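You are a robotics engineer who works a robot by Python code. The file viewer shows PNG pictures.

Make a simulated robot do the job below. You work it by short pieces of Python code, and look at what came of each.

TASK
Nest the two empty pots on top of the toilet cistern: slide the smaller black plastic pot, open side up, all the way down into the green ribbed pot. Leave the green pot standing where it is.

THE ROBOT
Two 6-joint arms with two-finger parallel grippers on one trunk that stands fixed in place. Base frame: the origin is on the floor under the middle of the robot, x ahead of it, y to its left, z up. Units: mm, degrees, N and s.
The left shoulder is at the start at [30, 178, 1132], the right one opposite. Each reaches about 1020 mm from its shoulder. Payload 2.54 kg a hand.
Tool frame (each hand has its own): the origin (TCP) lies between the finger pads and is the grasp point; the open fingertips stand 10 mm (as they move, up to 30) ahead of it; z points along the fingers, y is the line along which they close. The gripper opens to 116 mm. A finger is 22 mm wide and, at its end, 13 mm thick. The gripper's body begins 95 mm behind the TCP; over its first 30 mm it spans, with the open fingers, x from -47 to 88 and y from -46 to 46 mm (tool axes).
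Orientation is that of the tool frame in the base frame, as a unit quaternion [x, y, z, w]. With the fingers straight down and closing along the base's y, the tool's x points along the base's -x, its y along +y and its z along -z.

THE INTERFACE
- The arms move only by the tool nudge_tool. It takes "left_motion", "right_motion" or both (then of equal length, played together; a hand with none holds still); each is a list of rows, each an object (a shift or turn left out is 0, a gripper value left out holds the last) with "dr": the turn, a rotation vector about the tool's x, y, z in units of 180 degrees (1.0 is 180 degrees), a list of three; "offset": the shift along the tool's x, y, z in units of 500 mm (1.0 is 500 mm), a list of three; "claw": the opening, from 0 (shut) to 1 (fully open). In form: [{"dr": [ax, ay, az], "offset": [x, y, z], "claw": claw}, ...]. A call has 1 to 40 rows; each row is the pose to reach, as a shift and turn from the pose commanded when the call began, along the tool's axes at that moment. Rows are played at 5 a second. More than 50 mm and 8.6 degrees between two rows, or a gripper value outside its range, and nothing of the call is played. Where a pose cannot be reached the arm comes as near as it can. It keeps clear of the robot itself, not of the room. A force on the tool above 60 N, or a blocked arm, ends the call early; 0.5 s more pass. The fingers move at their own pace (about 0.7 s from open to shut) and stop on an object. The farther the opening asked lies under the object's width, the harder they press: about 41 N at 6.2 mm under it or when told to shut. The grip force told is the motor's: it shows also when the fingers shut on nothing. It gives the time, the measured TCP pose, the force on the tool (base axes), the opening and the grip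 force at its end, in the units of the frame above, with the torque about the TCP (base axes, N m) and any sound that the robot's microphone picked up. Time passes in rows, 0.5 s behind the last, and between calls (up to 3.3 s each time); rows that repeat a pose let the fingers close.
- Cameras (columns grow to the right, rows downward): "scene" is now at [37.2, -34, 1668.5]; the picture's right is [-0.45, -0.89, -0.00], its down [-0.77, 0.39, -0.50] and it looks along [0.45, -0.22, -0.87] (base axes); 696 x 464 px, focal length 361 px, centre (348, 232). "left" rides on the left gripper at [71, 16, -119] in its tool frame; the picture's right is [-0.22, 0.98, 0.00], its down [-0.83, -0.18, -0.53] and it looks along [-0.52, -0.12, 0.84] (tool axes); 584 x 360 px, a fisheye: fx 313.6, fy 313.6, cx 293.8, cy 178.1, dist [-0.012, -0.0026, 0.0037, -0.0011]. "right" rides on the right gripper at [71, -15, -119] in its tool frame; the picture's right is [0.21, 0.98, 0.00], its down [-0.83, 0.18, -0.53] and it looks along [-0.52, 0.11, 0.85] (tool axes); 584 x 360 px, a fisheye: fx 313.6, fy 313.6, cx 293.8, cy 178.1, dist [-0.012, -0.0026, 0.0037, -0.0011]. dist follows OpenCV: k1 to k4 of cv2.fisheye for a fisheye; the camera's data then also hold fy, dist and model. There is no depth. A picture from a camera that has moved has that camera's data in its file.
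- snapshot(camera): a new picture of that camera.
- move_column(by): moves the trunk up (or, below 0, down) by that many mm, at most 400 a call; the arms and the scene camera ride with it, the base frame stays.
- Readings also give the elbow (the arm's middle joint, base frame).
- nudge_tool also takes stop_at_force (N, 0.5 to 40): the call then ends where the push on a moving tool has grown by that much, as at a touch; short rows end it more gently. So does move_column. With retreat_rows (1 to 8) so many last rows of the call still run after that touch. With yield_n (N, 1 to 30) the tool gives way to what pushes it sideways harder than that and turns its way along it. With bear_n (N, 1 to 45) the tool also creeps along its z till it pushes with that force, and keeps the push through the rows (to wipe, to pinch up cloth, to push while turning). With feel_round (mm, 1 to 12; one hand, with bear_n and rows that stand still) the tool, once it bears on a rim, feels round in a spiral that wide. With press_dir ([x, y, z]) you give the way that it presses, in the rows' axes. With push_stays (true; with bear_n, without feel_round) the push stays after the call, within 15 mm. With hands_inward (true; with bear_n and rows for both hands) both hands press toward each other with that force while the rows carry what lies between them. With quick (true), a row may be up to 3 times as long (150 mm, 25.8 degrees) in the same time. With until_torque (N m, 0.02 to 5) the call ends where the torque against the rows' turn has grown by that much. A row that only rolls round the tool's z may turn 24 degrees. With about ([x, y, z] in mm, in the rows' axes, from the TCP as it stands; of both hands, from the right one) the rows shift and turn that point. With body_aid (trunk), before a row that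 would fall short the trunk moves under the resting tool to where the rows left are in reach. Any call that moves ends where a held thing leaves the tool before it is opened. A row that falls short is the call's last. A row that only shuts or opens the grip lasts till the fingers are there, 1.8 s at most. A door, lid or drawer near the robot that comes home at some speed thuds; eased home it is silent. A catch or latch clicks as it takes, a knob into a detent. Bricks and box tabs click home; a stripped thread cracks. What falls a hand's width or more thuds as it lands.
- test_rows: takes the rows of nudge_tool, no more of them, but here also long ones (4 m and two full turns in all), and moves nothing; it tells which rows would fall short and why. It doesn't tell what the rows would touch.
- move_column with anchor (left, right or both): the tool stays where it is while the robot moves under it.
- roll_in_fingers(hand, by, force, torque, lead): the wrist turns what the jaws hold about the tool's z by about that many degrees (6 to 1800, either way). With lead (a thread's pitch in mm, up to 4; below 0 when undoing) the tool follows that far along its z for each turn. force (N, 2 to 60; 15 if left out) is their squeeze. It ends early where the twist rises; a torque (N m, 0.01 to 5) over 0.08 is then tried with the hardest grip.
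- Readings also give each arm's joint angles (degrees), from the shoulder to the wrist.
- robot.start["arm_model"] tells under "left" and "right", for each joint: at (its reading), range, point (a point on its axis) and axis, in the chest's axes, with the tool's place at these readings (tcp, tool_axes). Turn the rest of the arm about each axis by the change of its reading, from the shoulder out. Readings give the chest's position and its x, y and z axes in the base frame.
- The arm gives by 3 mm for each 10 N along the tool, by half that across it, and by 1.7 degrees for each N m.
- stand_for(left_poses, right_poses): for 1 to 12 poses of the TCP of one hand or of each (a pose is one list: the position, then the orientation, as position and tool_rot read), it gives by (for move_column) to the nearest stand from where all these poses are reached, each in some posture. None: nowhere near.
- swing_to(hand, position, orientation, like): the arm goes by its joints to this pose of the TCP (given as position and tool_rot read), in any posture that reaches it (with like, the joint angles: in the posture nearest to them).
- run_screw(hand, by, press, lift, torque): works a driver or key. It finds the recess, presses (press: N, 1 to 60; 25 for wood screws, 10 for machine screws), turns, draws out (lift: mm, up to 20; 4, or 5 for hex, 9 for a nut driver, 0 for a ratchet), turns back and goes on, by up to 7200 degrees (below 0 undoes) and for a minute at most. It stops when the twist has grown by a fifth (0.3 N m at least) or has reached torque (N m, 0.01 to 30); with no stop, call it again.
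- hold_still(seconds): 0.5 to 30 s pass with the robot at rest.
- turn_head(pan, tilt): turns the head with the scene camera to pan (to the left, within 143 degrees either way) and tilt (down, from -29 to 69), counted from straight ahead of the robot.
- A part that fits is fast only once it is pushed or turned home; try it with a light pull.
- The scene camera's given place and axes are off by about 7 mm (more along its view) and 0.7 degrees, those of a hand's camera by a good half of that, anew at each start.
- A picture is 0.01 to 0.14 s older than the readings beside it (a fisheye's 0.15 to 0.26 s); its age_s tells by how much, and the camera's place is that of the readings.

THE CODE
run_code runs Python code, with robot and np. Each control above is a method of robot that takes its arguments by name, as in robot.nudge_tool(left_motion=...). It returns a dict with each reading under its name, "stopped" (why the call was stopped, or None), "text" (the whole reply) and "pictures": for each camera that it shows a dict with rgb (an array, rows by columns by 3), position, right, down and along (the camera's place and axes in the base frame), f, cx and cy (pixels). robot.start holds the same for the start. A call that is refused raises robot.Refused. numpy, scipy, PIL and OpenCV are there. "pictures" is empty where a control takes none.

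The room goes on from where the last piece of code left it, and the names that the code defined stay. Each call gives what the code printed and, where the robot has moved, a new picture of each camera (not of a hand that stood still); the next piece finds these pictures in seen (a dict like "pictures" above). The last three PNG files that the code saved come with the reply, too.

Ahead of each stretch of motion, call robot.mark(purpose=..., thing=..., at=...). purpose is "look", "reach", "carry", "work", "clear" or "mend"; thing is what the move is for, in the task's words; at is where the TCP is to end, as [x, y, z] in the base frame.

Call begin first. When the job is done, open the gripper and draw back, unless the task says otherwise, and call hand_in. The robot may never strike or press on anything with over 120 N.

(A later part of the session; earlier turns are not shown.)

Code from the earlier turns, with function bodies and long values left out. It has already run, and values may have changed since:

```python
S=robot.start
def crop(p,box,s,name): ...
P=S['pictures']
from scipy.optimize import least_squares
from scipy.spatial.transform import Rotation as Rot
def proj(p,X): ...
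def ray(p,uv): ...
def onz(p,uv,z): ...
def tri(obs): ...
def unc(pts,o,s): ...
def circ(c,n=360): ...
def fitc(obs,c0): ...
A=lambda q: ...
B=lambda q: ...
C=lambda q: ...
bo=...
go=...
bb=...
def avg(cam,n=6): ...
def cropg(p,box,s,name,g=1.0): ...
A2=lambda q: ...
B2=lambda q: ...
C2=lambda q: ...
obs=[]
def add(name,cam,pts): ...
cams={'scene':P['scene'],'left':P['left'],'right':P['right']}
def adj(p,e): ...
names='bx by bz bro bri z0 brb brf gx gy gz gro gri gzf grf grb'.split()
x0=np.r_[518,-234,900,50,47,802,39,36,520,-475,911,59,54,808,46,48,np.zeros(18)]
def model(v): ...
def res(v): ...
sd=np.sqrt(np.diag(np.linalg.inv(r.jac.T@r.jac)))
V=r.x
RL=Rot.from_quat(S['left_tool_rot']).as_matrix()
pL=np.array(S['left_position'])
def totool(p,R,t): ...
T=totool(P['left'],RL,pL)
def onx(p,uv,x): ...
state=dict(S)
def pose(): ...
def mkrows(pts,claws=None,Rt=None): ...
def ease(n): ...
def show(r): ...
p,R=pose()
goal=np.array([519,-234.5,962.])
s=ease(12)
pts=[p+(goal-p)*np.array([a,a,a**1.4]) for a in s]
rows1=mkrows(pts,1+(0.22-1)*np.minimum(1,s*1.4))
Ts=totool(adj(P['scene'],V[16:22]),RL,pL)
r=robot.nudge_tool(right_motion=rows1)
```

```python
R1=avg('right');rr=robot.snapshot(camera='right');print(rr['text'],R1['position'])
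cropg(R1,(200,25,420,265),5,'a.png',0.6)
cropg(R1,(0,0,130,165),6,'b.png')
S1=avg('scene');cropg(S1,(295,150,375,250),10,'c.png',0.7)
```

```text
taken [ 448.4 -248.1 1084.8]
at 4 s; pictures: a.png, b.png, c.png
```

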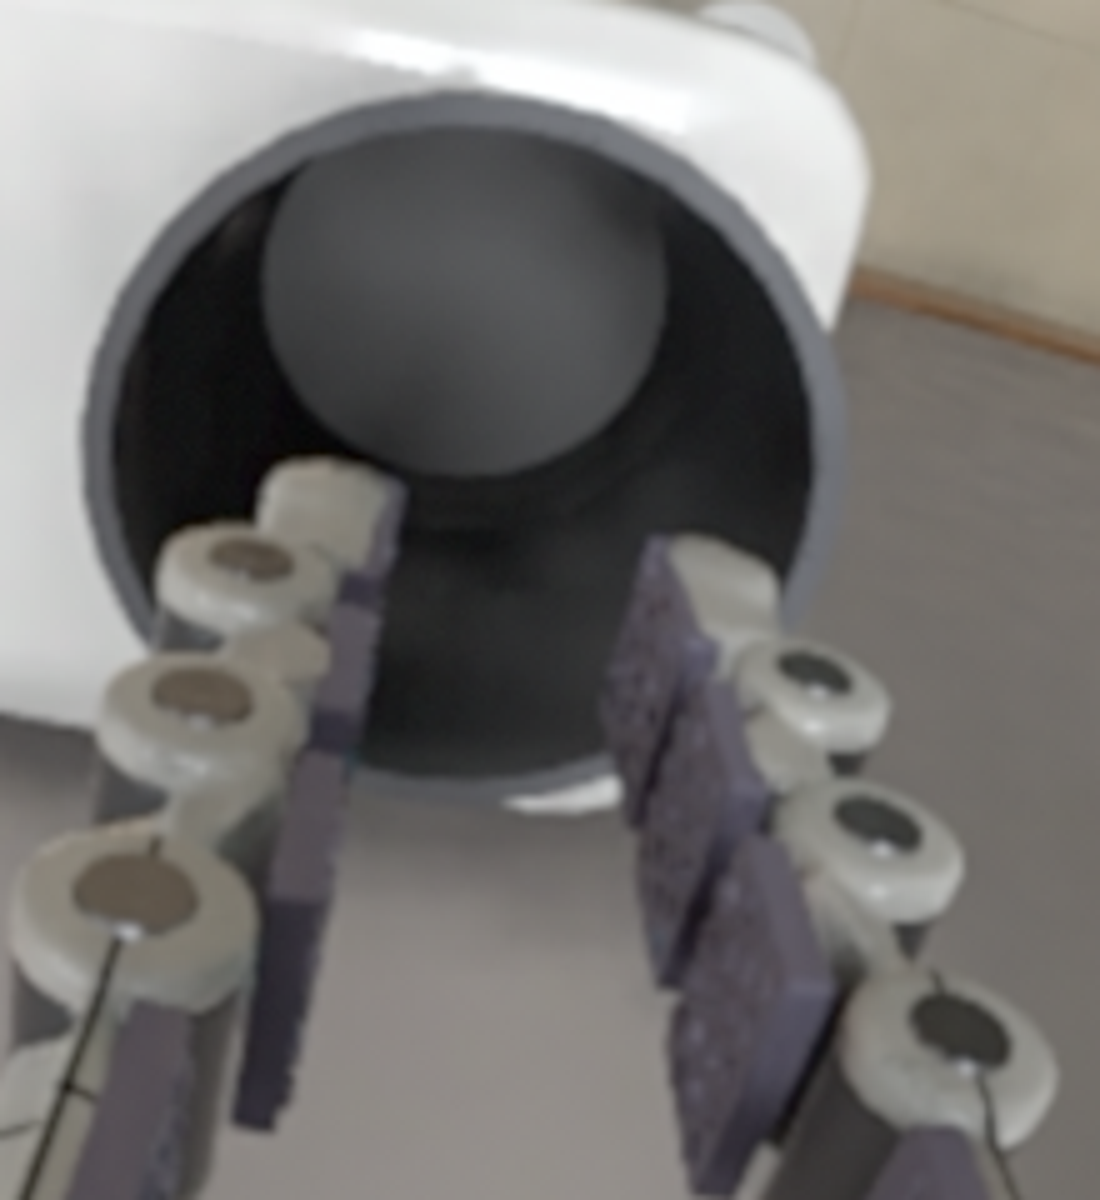

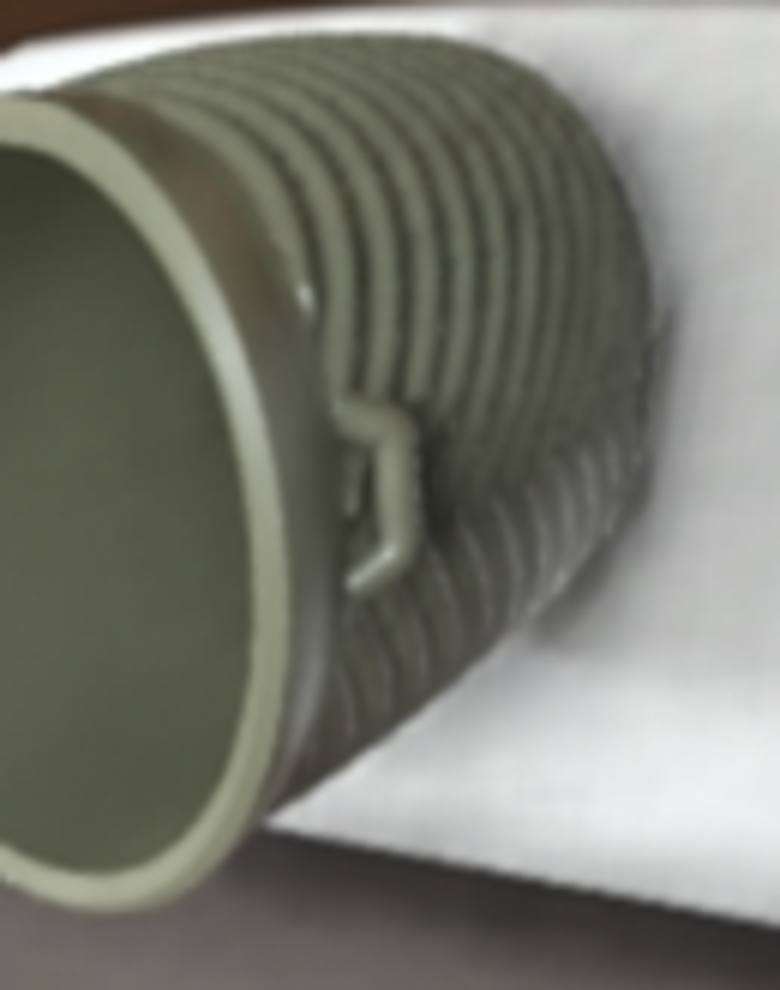

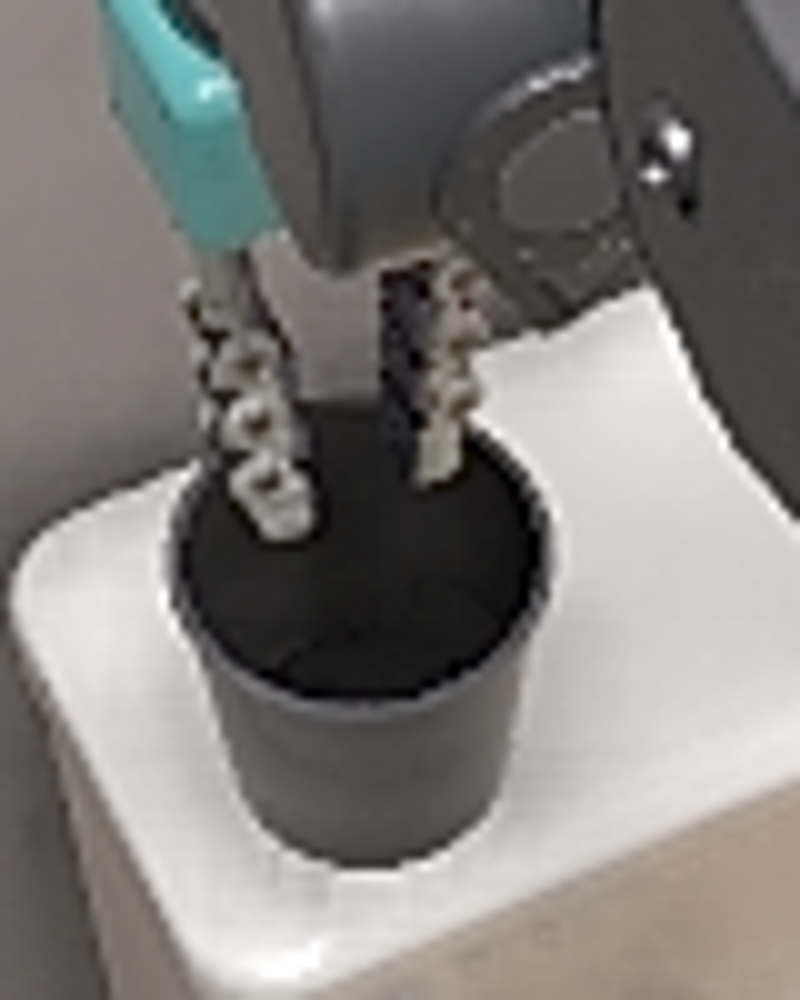

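```python
cams['right1']=R1
A3=lambda q:unc(q,(200,25),5);B3=lambda q:unc(q,(0,0),6)
add('bo','right1',A3([(81,450),(108,315),(200,185),(330,112),(480,88),(620,122),(740,205),(825,330),(848,460),(825,590),(460,808),(380,797),(105,590),(135,645)]))
add('bi','right1',A3([(111,450),(135,335),(220,210),(330,152),(470,125),(600,153),(715,228),(790,340),(813,460),(790,580),(470,778),(370,767),(580,760),(130,575)]))
add('bf','right1',A3([(262,285),(282,200),(300,395),(380,460),(465,478),(560,457),(635,390),(667,290),(655,215)]))
add('gi','right1',B3([(0,141),(80,170),(160,268),(220,400),(250,560),(245,700),(200,820),(110,873),(40,862)]))
add('go','right1',B3([(0,97),(100,130),(190,245),(258,400),(288,580),(275,750),(220,865),(110,914),(30,895)]))
# finger features (symmetric pairs) in tool frame
p1,Rr1=pose()
print(Rr1.T@(R1['position']-p1))
T0=totool(P['right'],Rot.from_quat(S['right_tool_rot']).as_matrix(),np.array(S['right_position']))
print(T0['position'])
pairs1=[A3([(252,558),(815,672)]),A3([(202,697),(877,825)]),A3([(135,892),(962,1032)]),A3([(407,483),(652,538)])]
pairs0=[unc(q,(0,0),2) for q in ([(268,277),(919,405)],[(207,340),(966,474)],[(131,427),(1021,562)],[(364,241),(838,338)])]
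def res2(v):
    o=list(res(v[:34]));Tc=adj(T0,v[28:34]);xk,yk,z1,z0,dz,xt,zt=v[34:41]
    for prs,w,zz in((pairs1,26.2,z1),(pairs0,115.9,z0)):
        for i in range(3):
            X=np.array([[xk,-(w/2+yk),zz-i*dz],[xk,w/2+yk,zz-i*dz]]);o+=list((proj(Tc,X)-prs[i]).ravel()/0.8)
        X=np.array([[xt,-w/2,zz+zt],[xt,w/2,zz+zt]]);o+=list((proj(Tc,X)-prs[3]).ravel()/1.5)
    o+=[(xt-11)/1.0,(z0+zt-10)/1.5]
    return np.array(o)
r=least_squares(res2,np.r_[V,13,12,0,-16,25,11,26]);sd=np.sqrt(np.diag(np.linalg.inv(r.jac.T@r.jac)))
for n,a,s in zip(names,r.x,sd):print(n,round(a,1),round(s,1))
print(r.x[16:34].reshape(3,6).round(2),r.x[34:].round(1),np.std(r.fun),r.fun[-34:].round(1));V2=r.x
r=least_squares(res,V);print(r.x[:16].round(1),r.x[16:34].reshape(3,6).round(2))
```

```text
[  70.40885515  -14.66357142 -119.21871829]
[  71.58469398  -16.05765301 -121.04698827]
bx 522.6 1.0
by -235.3 0.2
bz 893.7 1.5
bro 50.7 0.1
bri 46.2 0.1
z0 794.6 1.7
brb 38.6 0.4
brf 37.7 0.2
gx 524.8 1.0
gy -478.1 0.4
gz 906.6 1.4
gro 60.1 0.1
gri 53.4 0.1
gzf 807.6 4.1
grf 49.1 2.8
grb 50.6 0.6
[[ 3.47  1.5  -5.18 -0.04  0.26 -0.51]
 [ 0.64  0.45  6.11 -0.31 -0.   -0.08]
 [-2.7  -1.46  0.69 -0.14  0.02 -0.31]] [ 12.7  13.1   1.9 -17.8  24.1  11.1  26.3] 1.0297200846558088 [-2.  -0.9  2.   0.1 -0.3 -0.7  0.6 -0.1  1.7  0.9 -2.3  0.3 -0.5  0.2
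 -0.1 -0.2 -1.4 -1.   1.8 -1.5  0.2 -0.8  0.5  0.1  1.1  0.7 -1.8  1.5
  0.8  0.1 -0.5 -0.3  0.1 -1. ]
[ 522.  -233.7  896.9   50.7   46.1  798.2   38.6   37.6  524.5 -476.2
  909.9   60.1   53.4  811.3   49.    50.5] [[ 2.92  1.79 -7.14  0.02  0.23 -0.59]
 [ 1.8   0.86  3.39 -0.32  0.02 -0.18]
 [-0.85 -0.46 -1.82 -0.25  0.01 -0.43]]
at 4 s; pictures: none, as the robot has not moved
```

```python
p,R=pose();goal=np.array([522,-234.5,862.]);s=ease(8)
pts=[p+(goal-p)*np.array([min(1,2*a),min(1,2*a),a]) for a in s]+[goal,goal]
cl=[0.22]*7+[31/116,38/116,44/116]
robot.mark(purpose="reach",thing="black plastic pot",at=[float(a) for a in goal])
r=robot.nudge_tool(right_motion=mkrows(pts,cl));show(r)
```

```text
t: 5.7
left_position: [570.9, -71.1, 1054.0]
left_tool_rot: [0.0, 1.0, 0.002, -0.001]
left_ft_force: [0.2, -1.1, -0.8]
left_mean force: [0.56, -0.15, -0.17]
left_wrist_torque: [-0.03, -0.04, 0.0]
left_grip_width: 116.1
left_grasp_force: 0.1
left_joint angles: [-24.7, 32.7, 0.0, 113.2, -0.1, 89.9, 24.7]
left_elbow: [202.1, 99.0, 1428.6]
right_position: [521.5, -233.6, 861.1]
right_tool_rot: [0.001, 1.0, 0.003, -0.001]
right_ft_force: [-0.4, -0.7, 0.3]
right_mean force: [-0.45, -0.62, -0.46]
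right_wrist_torque: [0.0, 0.03, 0.01]
right_grip_width: 44.4
right_grasp_force: 0.0
right_joint angles: [6.6, 41.7, 0.0, 151.4, 0.2, 89.9, -6.5]
right_elbow: [263.3, -204.1, 1395.7]
right joints allow a turn about the tool's z of: [170.0, -160.0]
trunk travel left (down, up): [-180.0, 360.0]
chest position: [4.1, -1.1, 1131.0]
chest axes: [[1.0, 0.0, -0.0032], [0.0, 1.0, 0.0009], [0.0032, -0.0009, 1.0]]
head pan, tilt: [-26.7, 60.0]
at 6 s; pictures: scene, right
```

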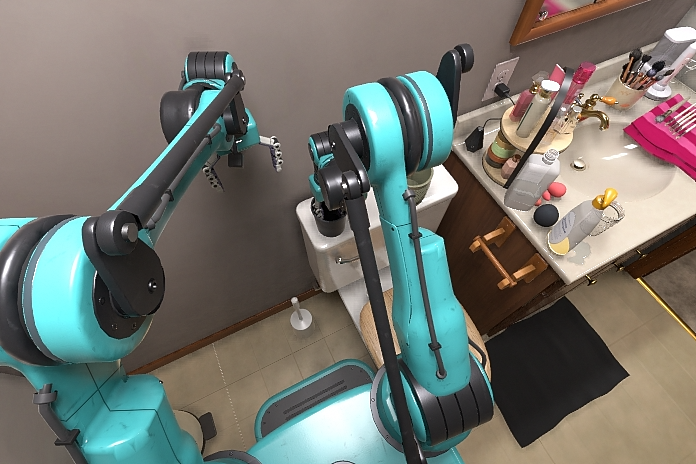

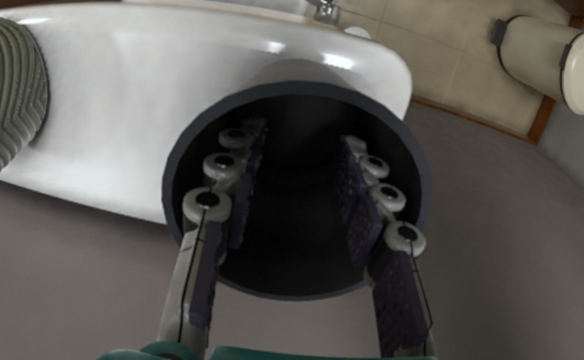

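```python
R2=avg('right',4)
r=robot.nudge_tool(right_motion=[{'claw':55/116}]);show(r)
R3=avg('right',4)
cropg(R2,(140,50,460,330),3,'a.png',0.5);cropg(R3,(140,50,460,330),3,'b.png',0.5)
```

```text
t: 6.3
left_position: [571.0, -71.1, 1054.0]
left_tool_rot: [0.0, 1.0, 0.002, -0.001]
left_ft_force: [0.1, 0.2, 0.5]
left_mean force: [-0.08, 0.02, 0.29]
left_wrist_torque: [0.0, 0.01, 0.01]
left_grip_width: 116.1
left_grasp_force: 0.1
left_joint angles: [-24.7, 32.8, 0.0, 113.1, -0.1, 90.0, 24.7]
left_elbow: [202.1, 99.0, 1428.6]
right_position: [521.4, -234.0, 861.2]
right_tool_rot: [0.001, 1.0, 0.003, -0.002]
right_ft_force: [-1.0, 0.5, -1.0]
right_mean force: [0.42, 0.06, -0.1]
right_wrist_torque: [-0.01, -0.01, -0.02]
right_grip_width: 53.7
right_grasp_force: 0.2
right_joint angles: [6.7, 41.7, 0.0, 151.3, 0.3, 90.0, -6.6]
right_elbow: [267.2, -205.7, 1396.3]
right joints allow a turn about the tool's z of: [170.0, -160.0]
trunk travel left (down, up): [-180.0, 360.0]
chest position: [4.0, -1.2, 1131.0]
chest axes: [[1.0, 0.0, -0.0032], [0.0, 1.0, 0.0009], [0.0032, -0.0009, 1.0]]
head pan, tilt: [-26.7, 60.0]
at 6 s; pictures: scene, right, a.png, b.png
```

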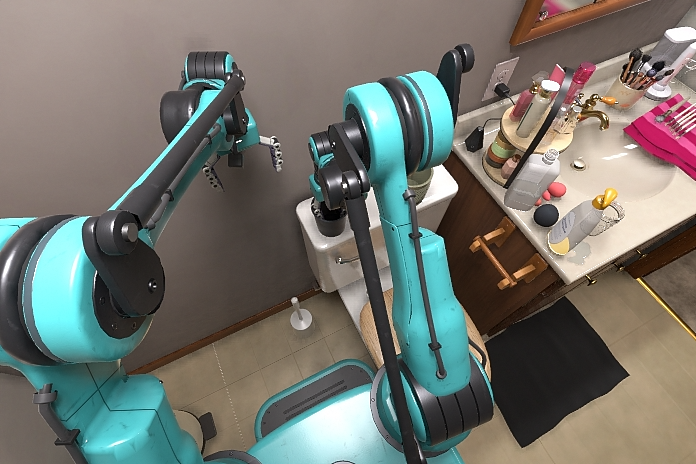

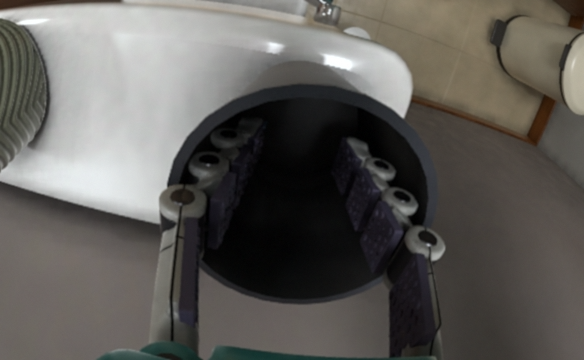

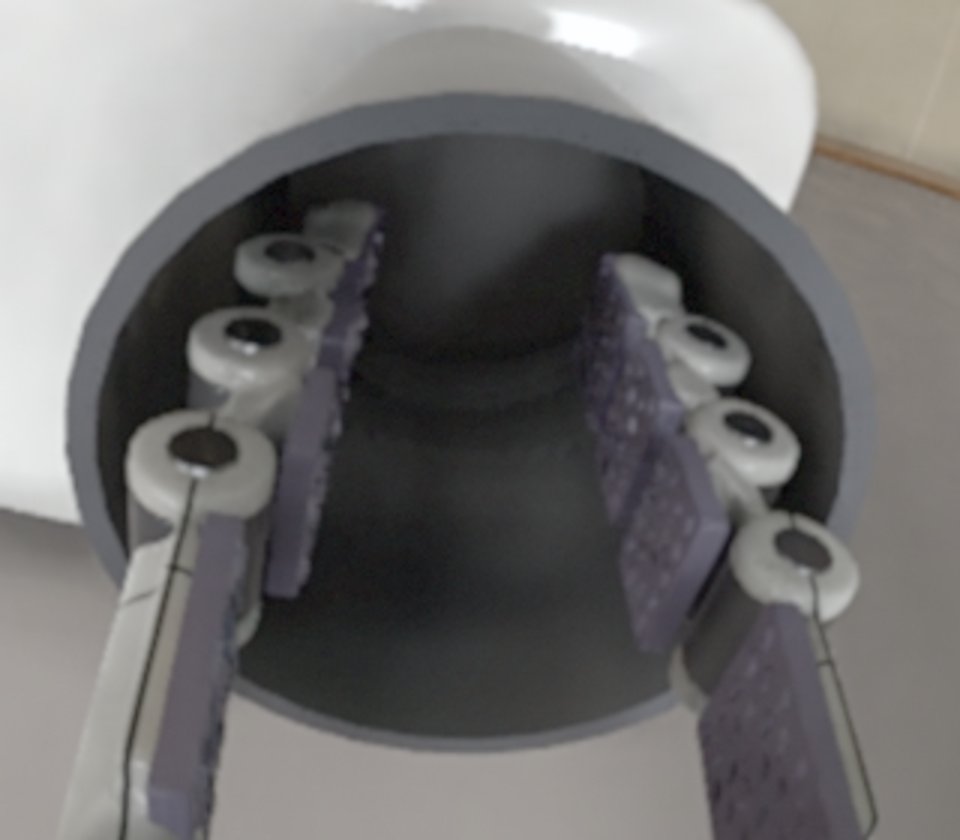

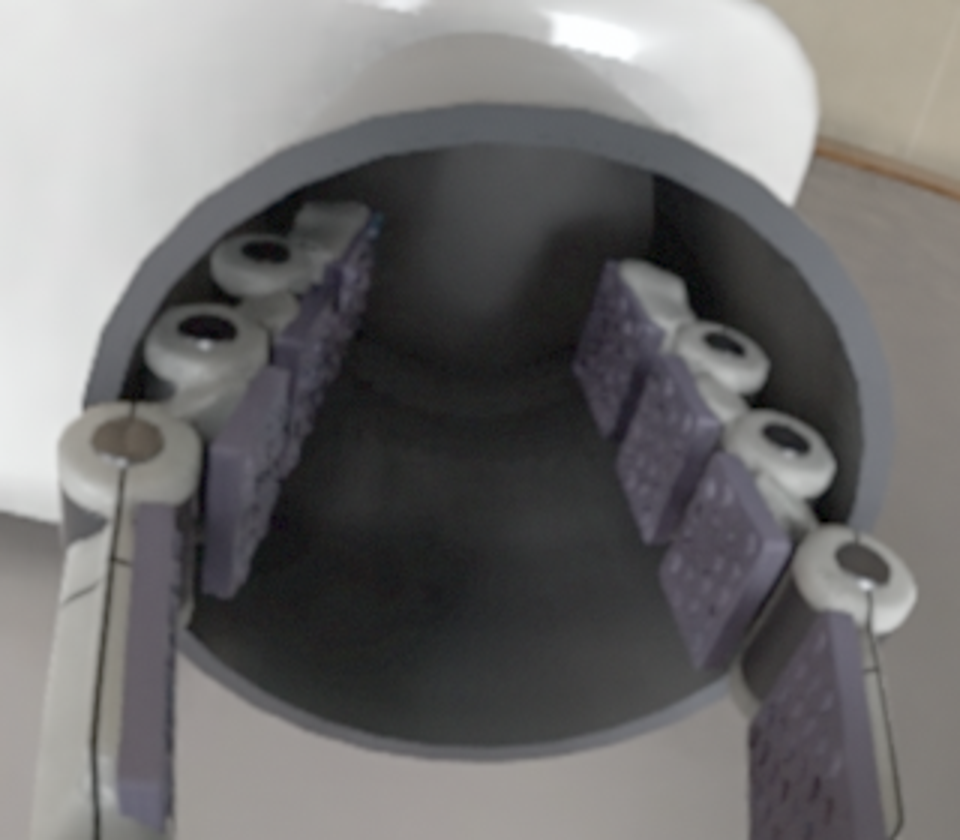

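```python
A4=lambda q:unc(q,(140,50),3)
cams['right2']=R2
add('bo','right2',A4([(66,420),(100,290),(200,180),(330,113),(470,92),(620,113),(760,190),(850,300),(877,410),(470,752),(330,730),(600,740),(90,540)]))
add('bi','right2',A4([(97,420),(130,305),(230,200),(340,152),(470,132),(610,150),(735,218),(820,320),(846,430),(470,738),(330,714),(600,724),(112,520)]))
for q in (R2,R3): 
    M=np.c_[q['right'],q['down'],q['along']];print(q['position'])
T0n=dict(T0);T0n['position']=np.array([70.9,-15.2,-119.2]);T0=T0n
r=least_squares(res2,V2);sd=np.sqrt(np.diag(np.linalg.inv(r.jac.T@r.jac)))
print([(n,round(a,1),round(s,1)) for n,a,s in zip(names,r.x,sd)])
print(r.x[16:34].reshape(3,6).round(2),r.x[34:].round(1),np.std(r.fun));V3=r.x
ER=V3[28:34];Tc=adj(T0,ER)
for nm,L in (('44',[(380,208),(288,252),(253,331),(203,448),(606,255),(702,333),(747,427),(802,546)]),('54',[(378,213),(266,250),(207,327),(127,438),(610,262),(724,345),(786,438),(862,565)])):
    print(nm,[onx(Tc,u,V3[34] if i%4 else V3[39])[1:].round(1).tolist() for i,u in enumerate(A4(L))])
b3=A4([(85,400),(120,290),(220,185),(350,122),(490,102),(640,123),(780,200),(865,305),(891,420),(480,759),(330,735),(610,745),(200,660)])
def fitfix(p,pts,c0,rad):
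    def rs(c):
        return [(np.hypot(*(onz(p,q,c[2])[:2]-c[:2]))-rad) for q in pts]
    r=least_squares(rs,c0);return r.x.round(1),r.fun.round(1)
print(fitfix(adj(R3,ER),b3,V3[:3],V3[3]))
```

```text
[ 451.7 -249.5  981.7]
[ 451.8 -250.   981.9]
[('bx', np.float64(522.2), np.float64(1.0)), ('by', np.float64(-236.0), np.float64(0.1)), ('bz', np.float64(893.8), np.float64(1.4)), ('bro', np.float64(50.7), np.float64(0.1)), ('bri', np.float64(46.6), np.float64(0.1)), ('z0', np.float64(794.3), np.float64(1.6)), ('brb', np.float64(38.6), np.float64(0.4)), ('brf', np.float64(37.8), np.float64(0.2)), ('gx', np.float64(524.0), np.float64(1.0)), ('gy', np.float64(-479.2), np.float64(0.3)), ('gz', np.float64(907.0), np.float64(1.4)), ('gro', np.float64(60.1), np.float64(0.1)), ('gri', np.float64(53.4), np.float64(0.1)), ('gzf', np.float64(807.4), np.float64(4.1)), ('grf', np.float64(49.2), np.float64(2.8)), ('grb', np.float64(50.5), np.float64(0.6))]
[[ 3.75  1.22 -7.3  -0.07  0.3  -0.47]
 [ 0.81  0.72  5.41 -0.32 -0.1  -0.02]
 [-3.43 -1.24 -0.34 -0.02  0.01 -0.21]] [ 12.4  13.2   3.  -16.7  24.1  11.1  25.8] 1.1845404039900185
44 [[-20.2, 28.6], [-31.8, 2.7], [-32.2, -20.7], [-32.7, -44.9], [19.4, 28.6], [31.1, 3.6], [32.0, -21.1], [33.0, -44.2]]
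54 [[-20.4, 26.3], [-34.9, 2.0], [-37.8, -21.7], [-40.5, -45.7], [19.8, 25.9], [34.3, 1.1], [37.7, -22.0], [40.6, -46.1]]
(array([ 522.6, -233.9,  894.3]), array([ 0. ,  0.5,  0.2,  0.1, -0.1, -0. , -0.3, -0.1, -0.3, -0. , -0.1,
        0.8, -0.9]))
at 6 s; pictures: none, as the robot has not moved
```

```python
def brief(r):
    state.update({k:v for k,v in r.items() if k!='pictures'})
    print({k:v for k,v in r.items() if (k.startswith('right') and 'joint' not in k) or k in('t','stopped') or 'sound' in k or 'heard' in k})
r=robot.hold_still(seconds=1.0);brief(r)
R4=avg('right',4);cropg(R4,(140,50,460,330),3,'a.png',0.5)
```

```text
{'stopped': None, 't': 7.3, 'right_position': [521.5, -234.0, 861.2], 'right_tool_rot': [0.001, 1.0, 0.003, -0.002], 'right_ft_force': [0.0, -1.9, 0.4], 'right_mean force': [-0.15, 0.18, 0.05], 'right_wrist_torque': [0.03, -0.03, 0.0], 'right_grip_width': 53.7, 'right_grasp_force': 0.0, 'right_elbow': [264.6, -201.2, 1398.0]}
at 7 s; pictures: scene, a.png
```

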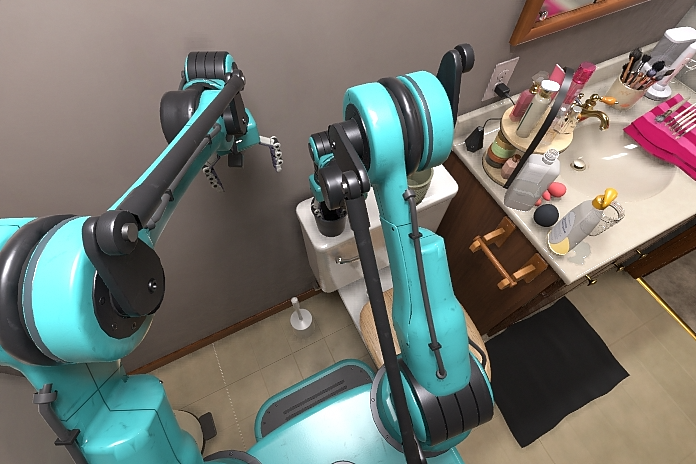

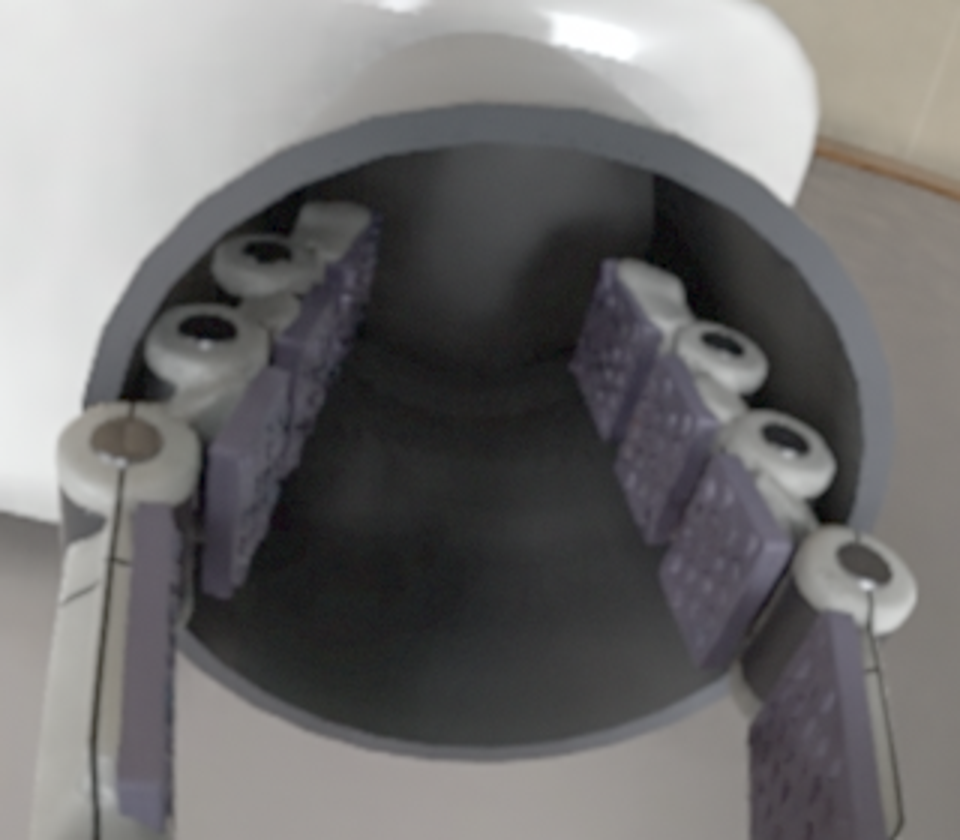

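```python
r=robot.nudge_tool(right_motion=[{'claw':60/116}]);brief(r)
R5=avg('right',4);cropg(R5,(140,50,460,330),3,'a.png',0.5)
```

```text
{'stopped': None, 't': 8.1, 'right_position': [521.9, -233.4, 861.4], 'right_tool_rot': [0.0, 1.0, 0.001, 0.001], 'right_ft_force': [0.1, 0.0, -0.3], 'right_mean force': [0.07, -0.14, 0.45], 'right_wrist_torque': [0.01, -0.01, -0.02], 'right_grip_width': 57.2, 'right_grasp_force': 0.0, 'right_elbow': [264.4, -208.4, 1394.7]}
at 8 s; pictures: scene, right, a.png
```

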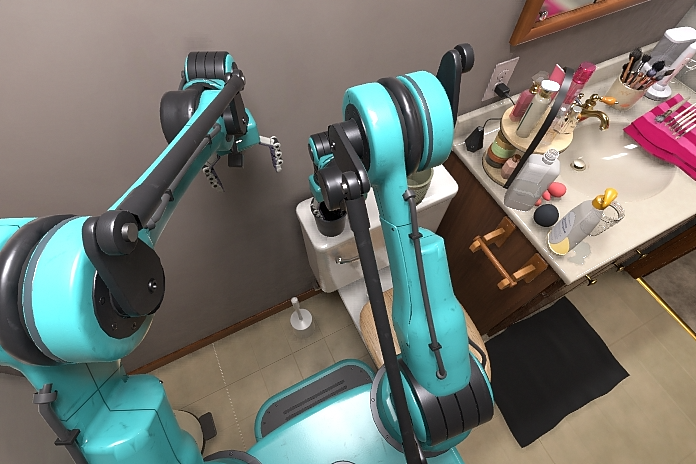

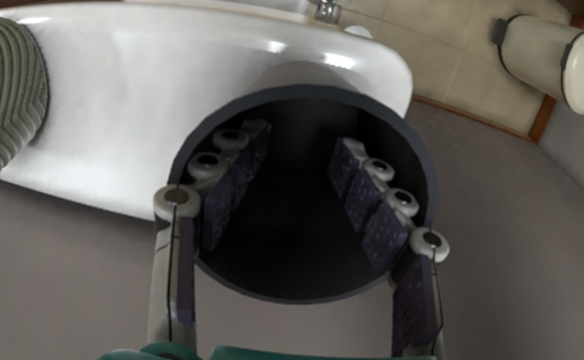

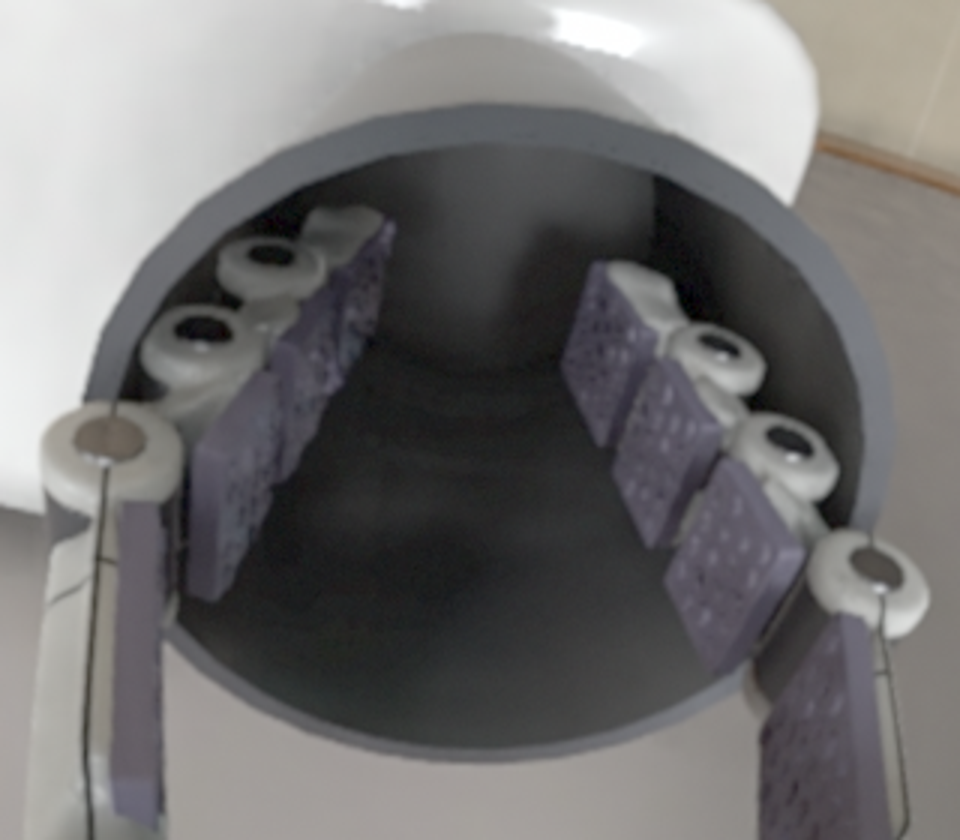

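```python
p,R=pose();goal=np.array([522,-234,887.]);s=ease(4)
robot.mark(purpose="carry",thing="black plastic pot",at=[float(a) for a in goal])
r=robot.nudge_tool(right_motion=mkrows([p+np.array([0,0,25.5])*a for a in s]));brief(r)
R6=avg('right',4);cropg(R6,(140,50,460,330),3,'a.png',0.5)
```

```text
{'stopped': None, 't': 9.3, 'right_position': [521.7, -235.8, 886.8], 'right_tool_rot': [0.0, 1.0, 0.001, 0.001], 'right_ft_force': [0.2, 0.3, 0.1], 'right_wrist_torque': [-0.04, 0.0, 0.02], 'right_grip_width': 57.2, 'right_grasp_force': 0.1, 'right_elbow': [247.9, -202.1, 1410.9]}
at 9 s; pictures: scene, right, a.png
```

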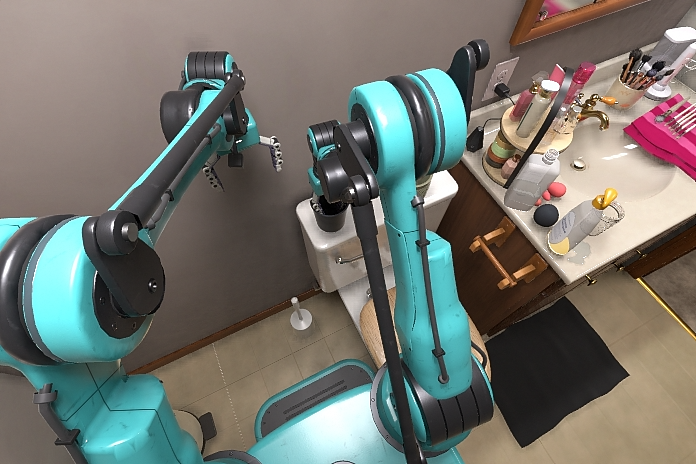

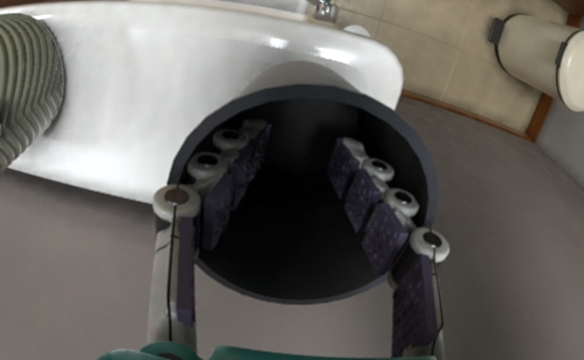

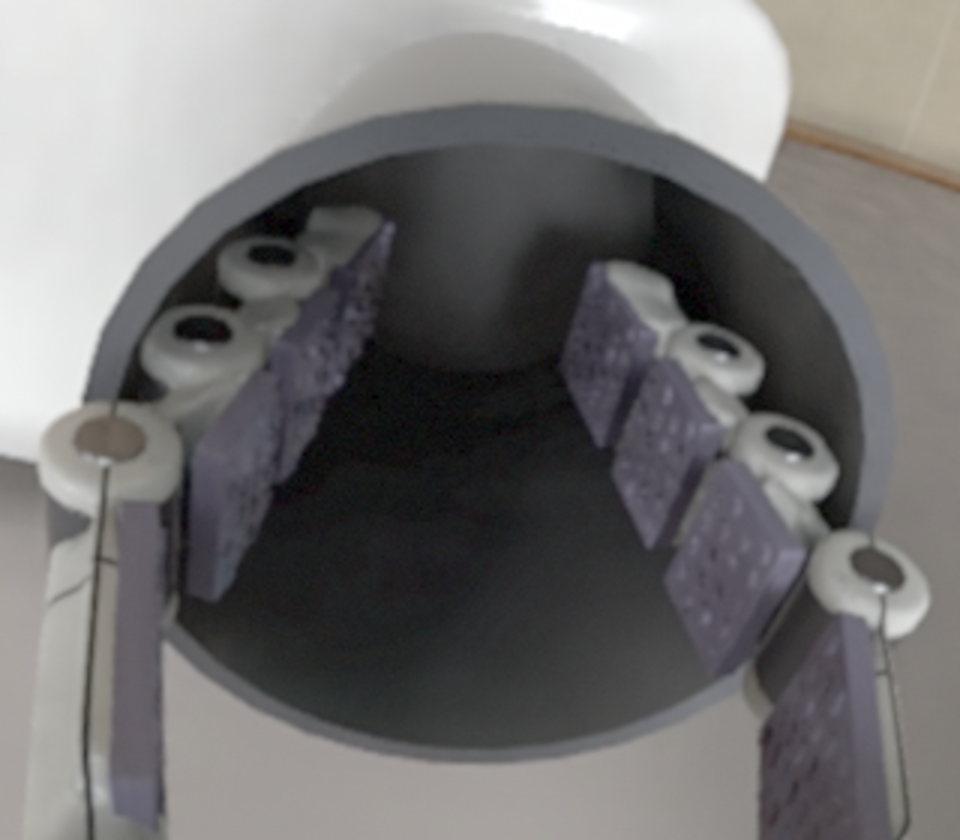

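```python
p,R=pose();p0=np.array([521.8,-234.8,886.8]);goal=np.array([523.3,-478.5,991.])
Bz=[p0,np.array([522,-235,1000.]),np.array([523,-300,1015.]),goal]
pts=[(1-t)**3*Bz[0]+3*t*(1-t)**2*Bz[1]+3*t*t*(1-t)*Bz[2]+t**3*Bz[3]+(p-p0) for t in ease(16)]
print(np.round(pts))
robot.mark(purpose="carry",thing="black plastic pot",at=[float(a) for a in goal])
r=robot.nudge_tool(right_motion=mkrows(pts));brief(r)
R7=avg('right',4);cropg(R7,(140,0,460,330),3,'a.png',0.6);print(R7['position'])
```

```text
[[ 522. -236.  891.]
 [ 522. -236.  901.]
 [ 522. -238.  916.]
 [ 522. -241.  933.]
 [ 522. -247.  950.]
 [ 522. -257.  967.]
 [ 522. -271.  980.]
 [ 522. -291.  990.]
 [ 523. -315.  997.]
 [ 523. -343. 1000.]
 [ 523. -373. 1001.]
 [ 523. -404.  999.]
 [ 523. -433.  997.]
 [ 523. -457.  994.]
 [ 523. -474.  992.]
 [ 523. -480.  991.]]
{'stopped': None, 't': 12.9, 'right_position': [524.3, -479.2, 992.0], 'right_tool_rot': [0.001, 1.0, -0.001, -0.001], 'right_ft_force': [0.4, -0.2, -0.1], 'right_wrist_torque': [-0.01, 0.04, 0.01], 'right_grip_width': 57.2, 'right_grasp_force': 0.2, 'right_elbow': [201.1, -283.7, 1423.6]}
[ 454.9 -493.2 1112.3]
at 13 s; pictures: scene, right, a.png
```

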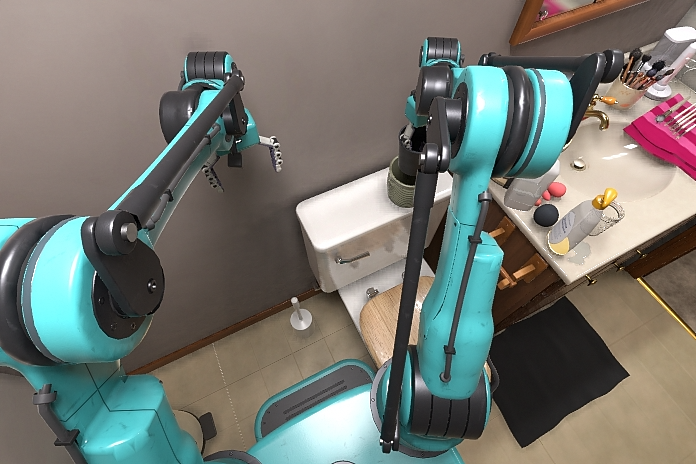

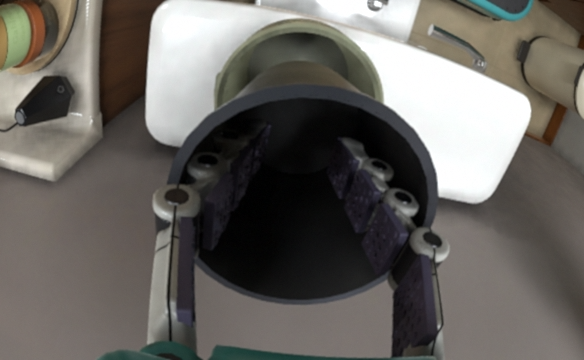

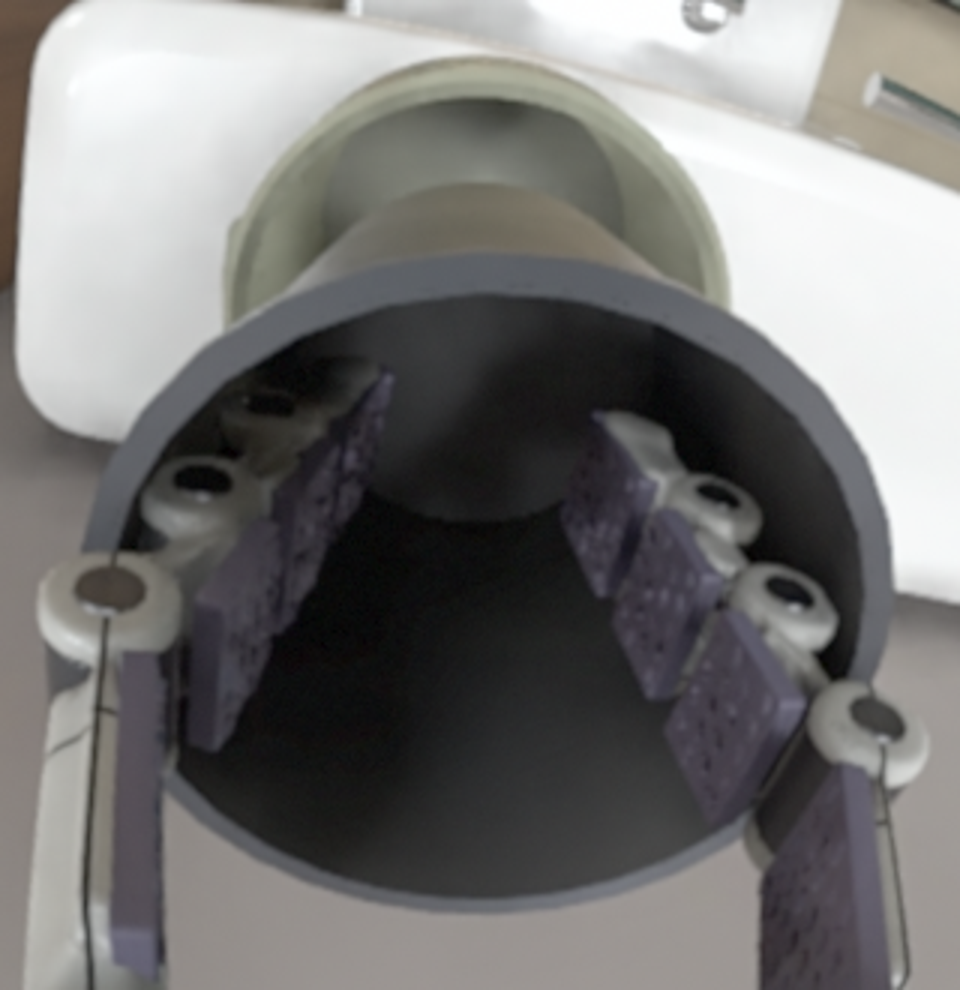

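```python
from scipy.ndimage import map_coordinates
from PIL import ImageDraw
A5=lambda q:unc(q,(140,0),3)
c7=adj(R7,ER)
g7=A5([(228,295),(262,185),(310,125),(390,72),(480,56),(570,76),(650,132),(705,205),(729,280)])
b7=A5([(85,550),(120,440),(220,335),(350,272),(490,252),(640,273),(780,350),(865,455),(891,570),(480,911),(330,886),(610,897),(200,812)])
bb7=A5([(400,198),(440,186),(480,182),(520,188),(560,202)])
gf7=A5([(326,215),(338,160),(390,112+3),(600,143),(620,185),(624,225)])
print('green',fitfix(c7,g7,V3[8:11],60.1));print('black',fitfix(c7,b7,[524,-479,1025],50.7))
def fitxy(p,pts,c0,z,rad):
    r=least_squares(lambda c:[(np.hypot(*(onz(p,q,z)[:2]-c[:2]))-rad) for q in pts],c0);return r.x.round(1),r.fun.round(1)
print(fitxy(c7,g7,[524,-479],906,60.1),fitxy(c7,bb7,[524,-479],925.5,38.6))
print('floor',fitxy(c7,gf7,[524,-479],804,49))
def overlay(p,box,s,circles,name,g=0.6):
    im=cropg(p,box,s,name,g);d=ImageDraw.Draw(im)
    for c,col in circles:
        for u in proj(p,circ(c,120)):
            x,y=(u-box[:2]+.5)*s-.5;d.ellipse([x-1,y-1,x+1,y+1],fill=col)
    im.save(name)
overlay(c7,(190,0,410,130),5,[([524,-479.2,906,60.1],'red'),([524,-479.2,906,53.4],'red'),([524,-479.2,805,49],'yellow'),([525.7,-477.7,925.5,38.6],'cyan')],'a.png')
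```

```text
green (array([ 523.8, -477.8,  898.6]), array([ 0.3, -0.7, -0.5,  0.7,  0.9,  0.2, -1.2, -0.6,  0.8]))
black (array([ 525.8, -477.5, 1025. ]), array([-0.1,  0.4,  0.2,  0.2,  0. ,  0.1, -0.2, -0.1, -0.4,  0.1, -0.1,
        0.8, -0.8]))
(array([ 524. , -477.9]), array([-1.5, -1.3, -0.5,  1.2,  1.5,  0.6, -1.2, -1.3, -0.8])) (array([ 525.8, -478.4]), array([-0. , -0. ,  0.1, -0.1,  0. ]))
floor (array([ 524.8, -477. ]), array([ 1. ,  1.8, -1.9,  0.6,  0.7,  0.3]))
at 13 s; pictures: a.png
```

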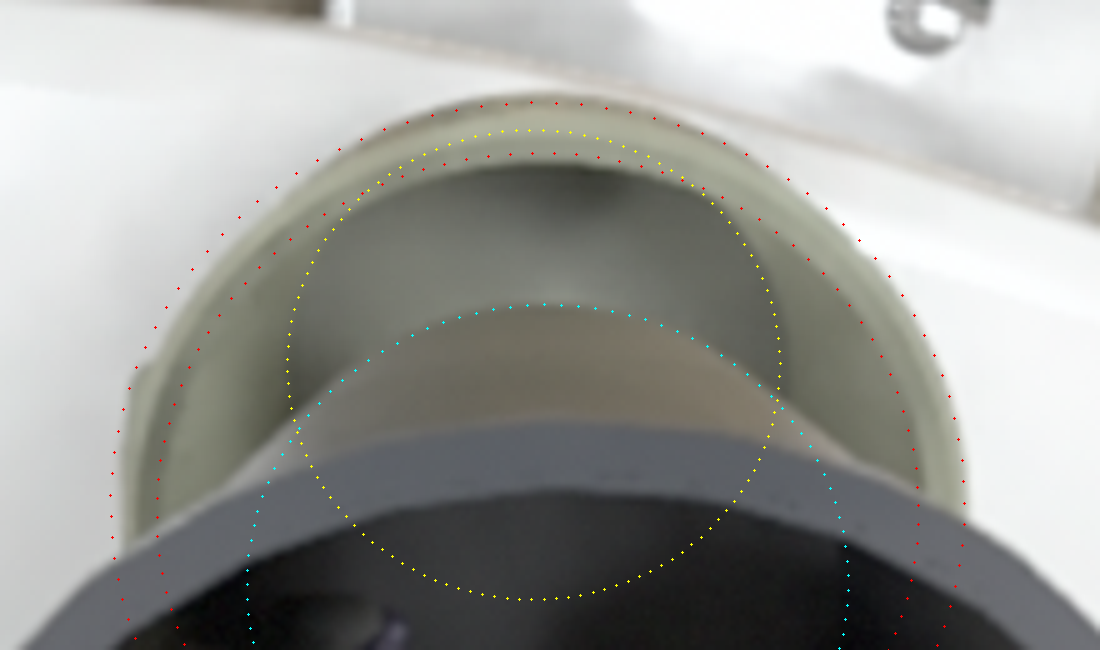

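```python
p,R=pose()
robot.mark(purpose="carry",thing="black plastic pot",at=[524.0,-479.3,868.0])
r=robot.nudge_tool(right_motion=mkrows([p+np.array([-0.6,-0.2,-107])*a for a in ease(10)]));brief(r)
R8=robot.snapshot(camera='right')['pictures']['right'];cropg(R8,(110,20,490,340),3,'a.png',0.6)
if r['stopped'] is None and np.linalg.norm(r['right_ft_force'])<3:
    p,R=pose()
    r=robot.nudge_tool(right_motion=mkrows([p+np.array([0,0,-2.0*i]) for i in range(1,13)]),stop_at_force=3);brief(r)
    R9=avg('right',4);cropg(R9,(110,20,490,340),3,'b.png',0.6);print(r['text'])
```

```text
{'stopped': None, 't': 15.3, 'right_position': [522.2, -479.4, 884.3], 'right_tool_rot': [0.001, 1.0, -0.001, -0.001], 'right_ft_force': [0.0, 0.1, -0.3], 'right_wrist_torque': [0.0, 0.03, -0.01], 'right_grip_width': 57.2, 'right_grasp_force': 0.1, 'right_elbow': [249.3, -309.0, 1374.7]}
{'stopped': "stopped in row 10 (right hand): the force on the tool changed by as much as was asked; the commanded pose now lies on the row's line, as far along as the tool got", 't': 17.8, 'right_position': [522.2, -480.4, 868.4], 'right_tool_rot': [0.001, 1.0, 0.0, -0.001], 'right_ft_force': [0.8, 0.1, 0.7], 'right_wrist_torque': [0.04, -0.02, -0.02], 'right_grip_width': 57.2, 'right_grasp_force': 0.0, 'right_elbow': [255.8, -315.1, 1369.6]}
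t: 17.8
left_position: [571.0, -71.2, 1053.9]
left_tool_rot: [0.0, 1.0, 0.002, -0.001]
left_ft_force: [0.5, 0.8, -0.4]
left_wrist_torque: [-0.02, -0.01, 0.01]
left_grip_width: 116.1
left_grasp_force: 0.0
left_joint angles: [-24.7, 32.7, 0.0, 113.2, 0.0, 89.9, 24.6]
left_elbow: [204.0, 99.5, 1428.7]
right_position: [522.2, -480.4, 868.4]
right_tool_rot: [0.001, 1.0, 0.0, -0.001]
right_ft_force: [0.8, 0.1, 0.7]
right_wrist_torque: [0.04, -0.02, -0.02]
right_grip_width: 57.2
right_grasp_force: 0.0
right_joint angles: [31.4, 48.3, 0.0, 139.9, -0.1, 89.9, -31.3]
right_elbow: [255.8, -315.1, 1369.6]
right joints allow a turn about the tool's z of: [200.0, -140.0]
trunk travel left (down, up): [-180.0, 360.0]
chest position: [4.1, -3.0, 1131.4]
chest axes: [[1.0, 0.0, -0.0032], [0.0, 1.0, 0.0017], [0.0032, -0.0017, 1.0]]
head pan, tilt: [-26.7, 60.0]
stopped in row 10 (right hand): the force on the tool changed by as much as was asked; the commanded pose now lies on the row's line, as far along as the tool got
at 18 s; pictures: scene, right, a.png, b.png
```

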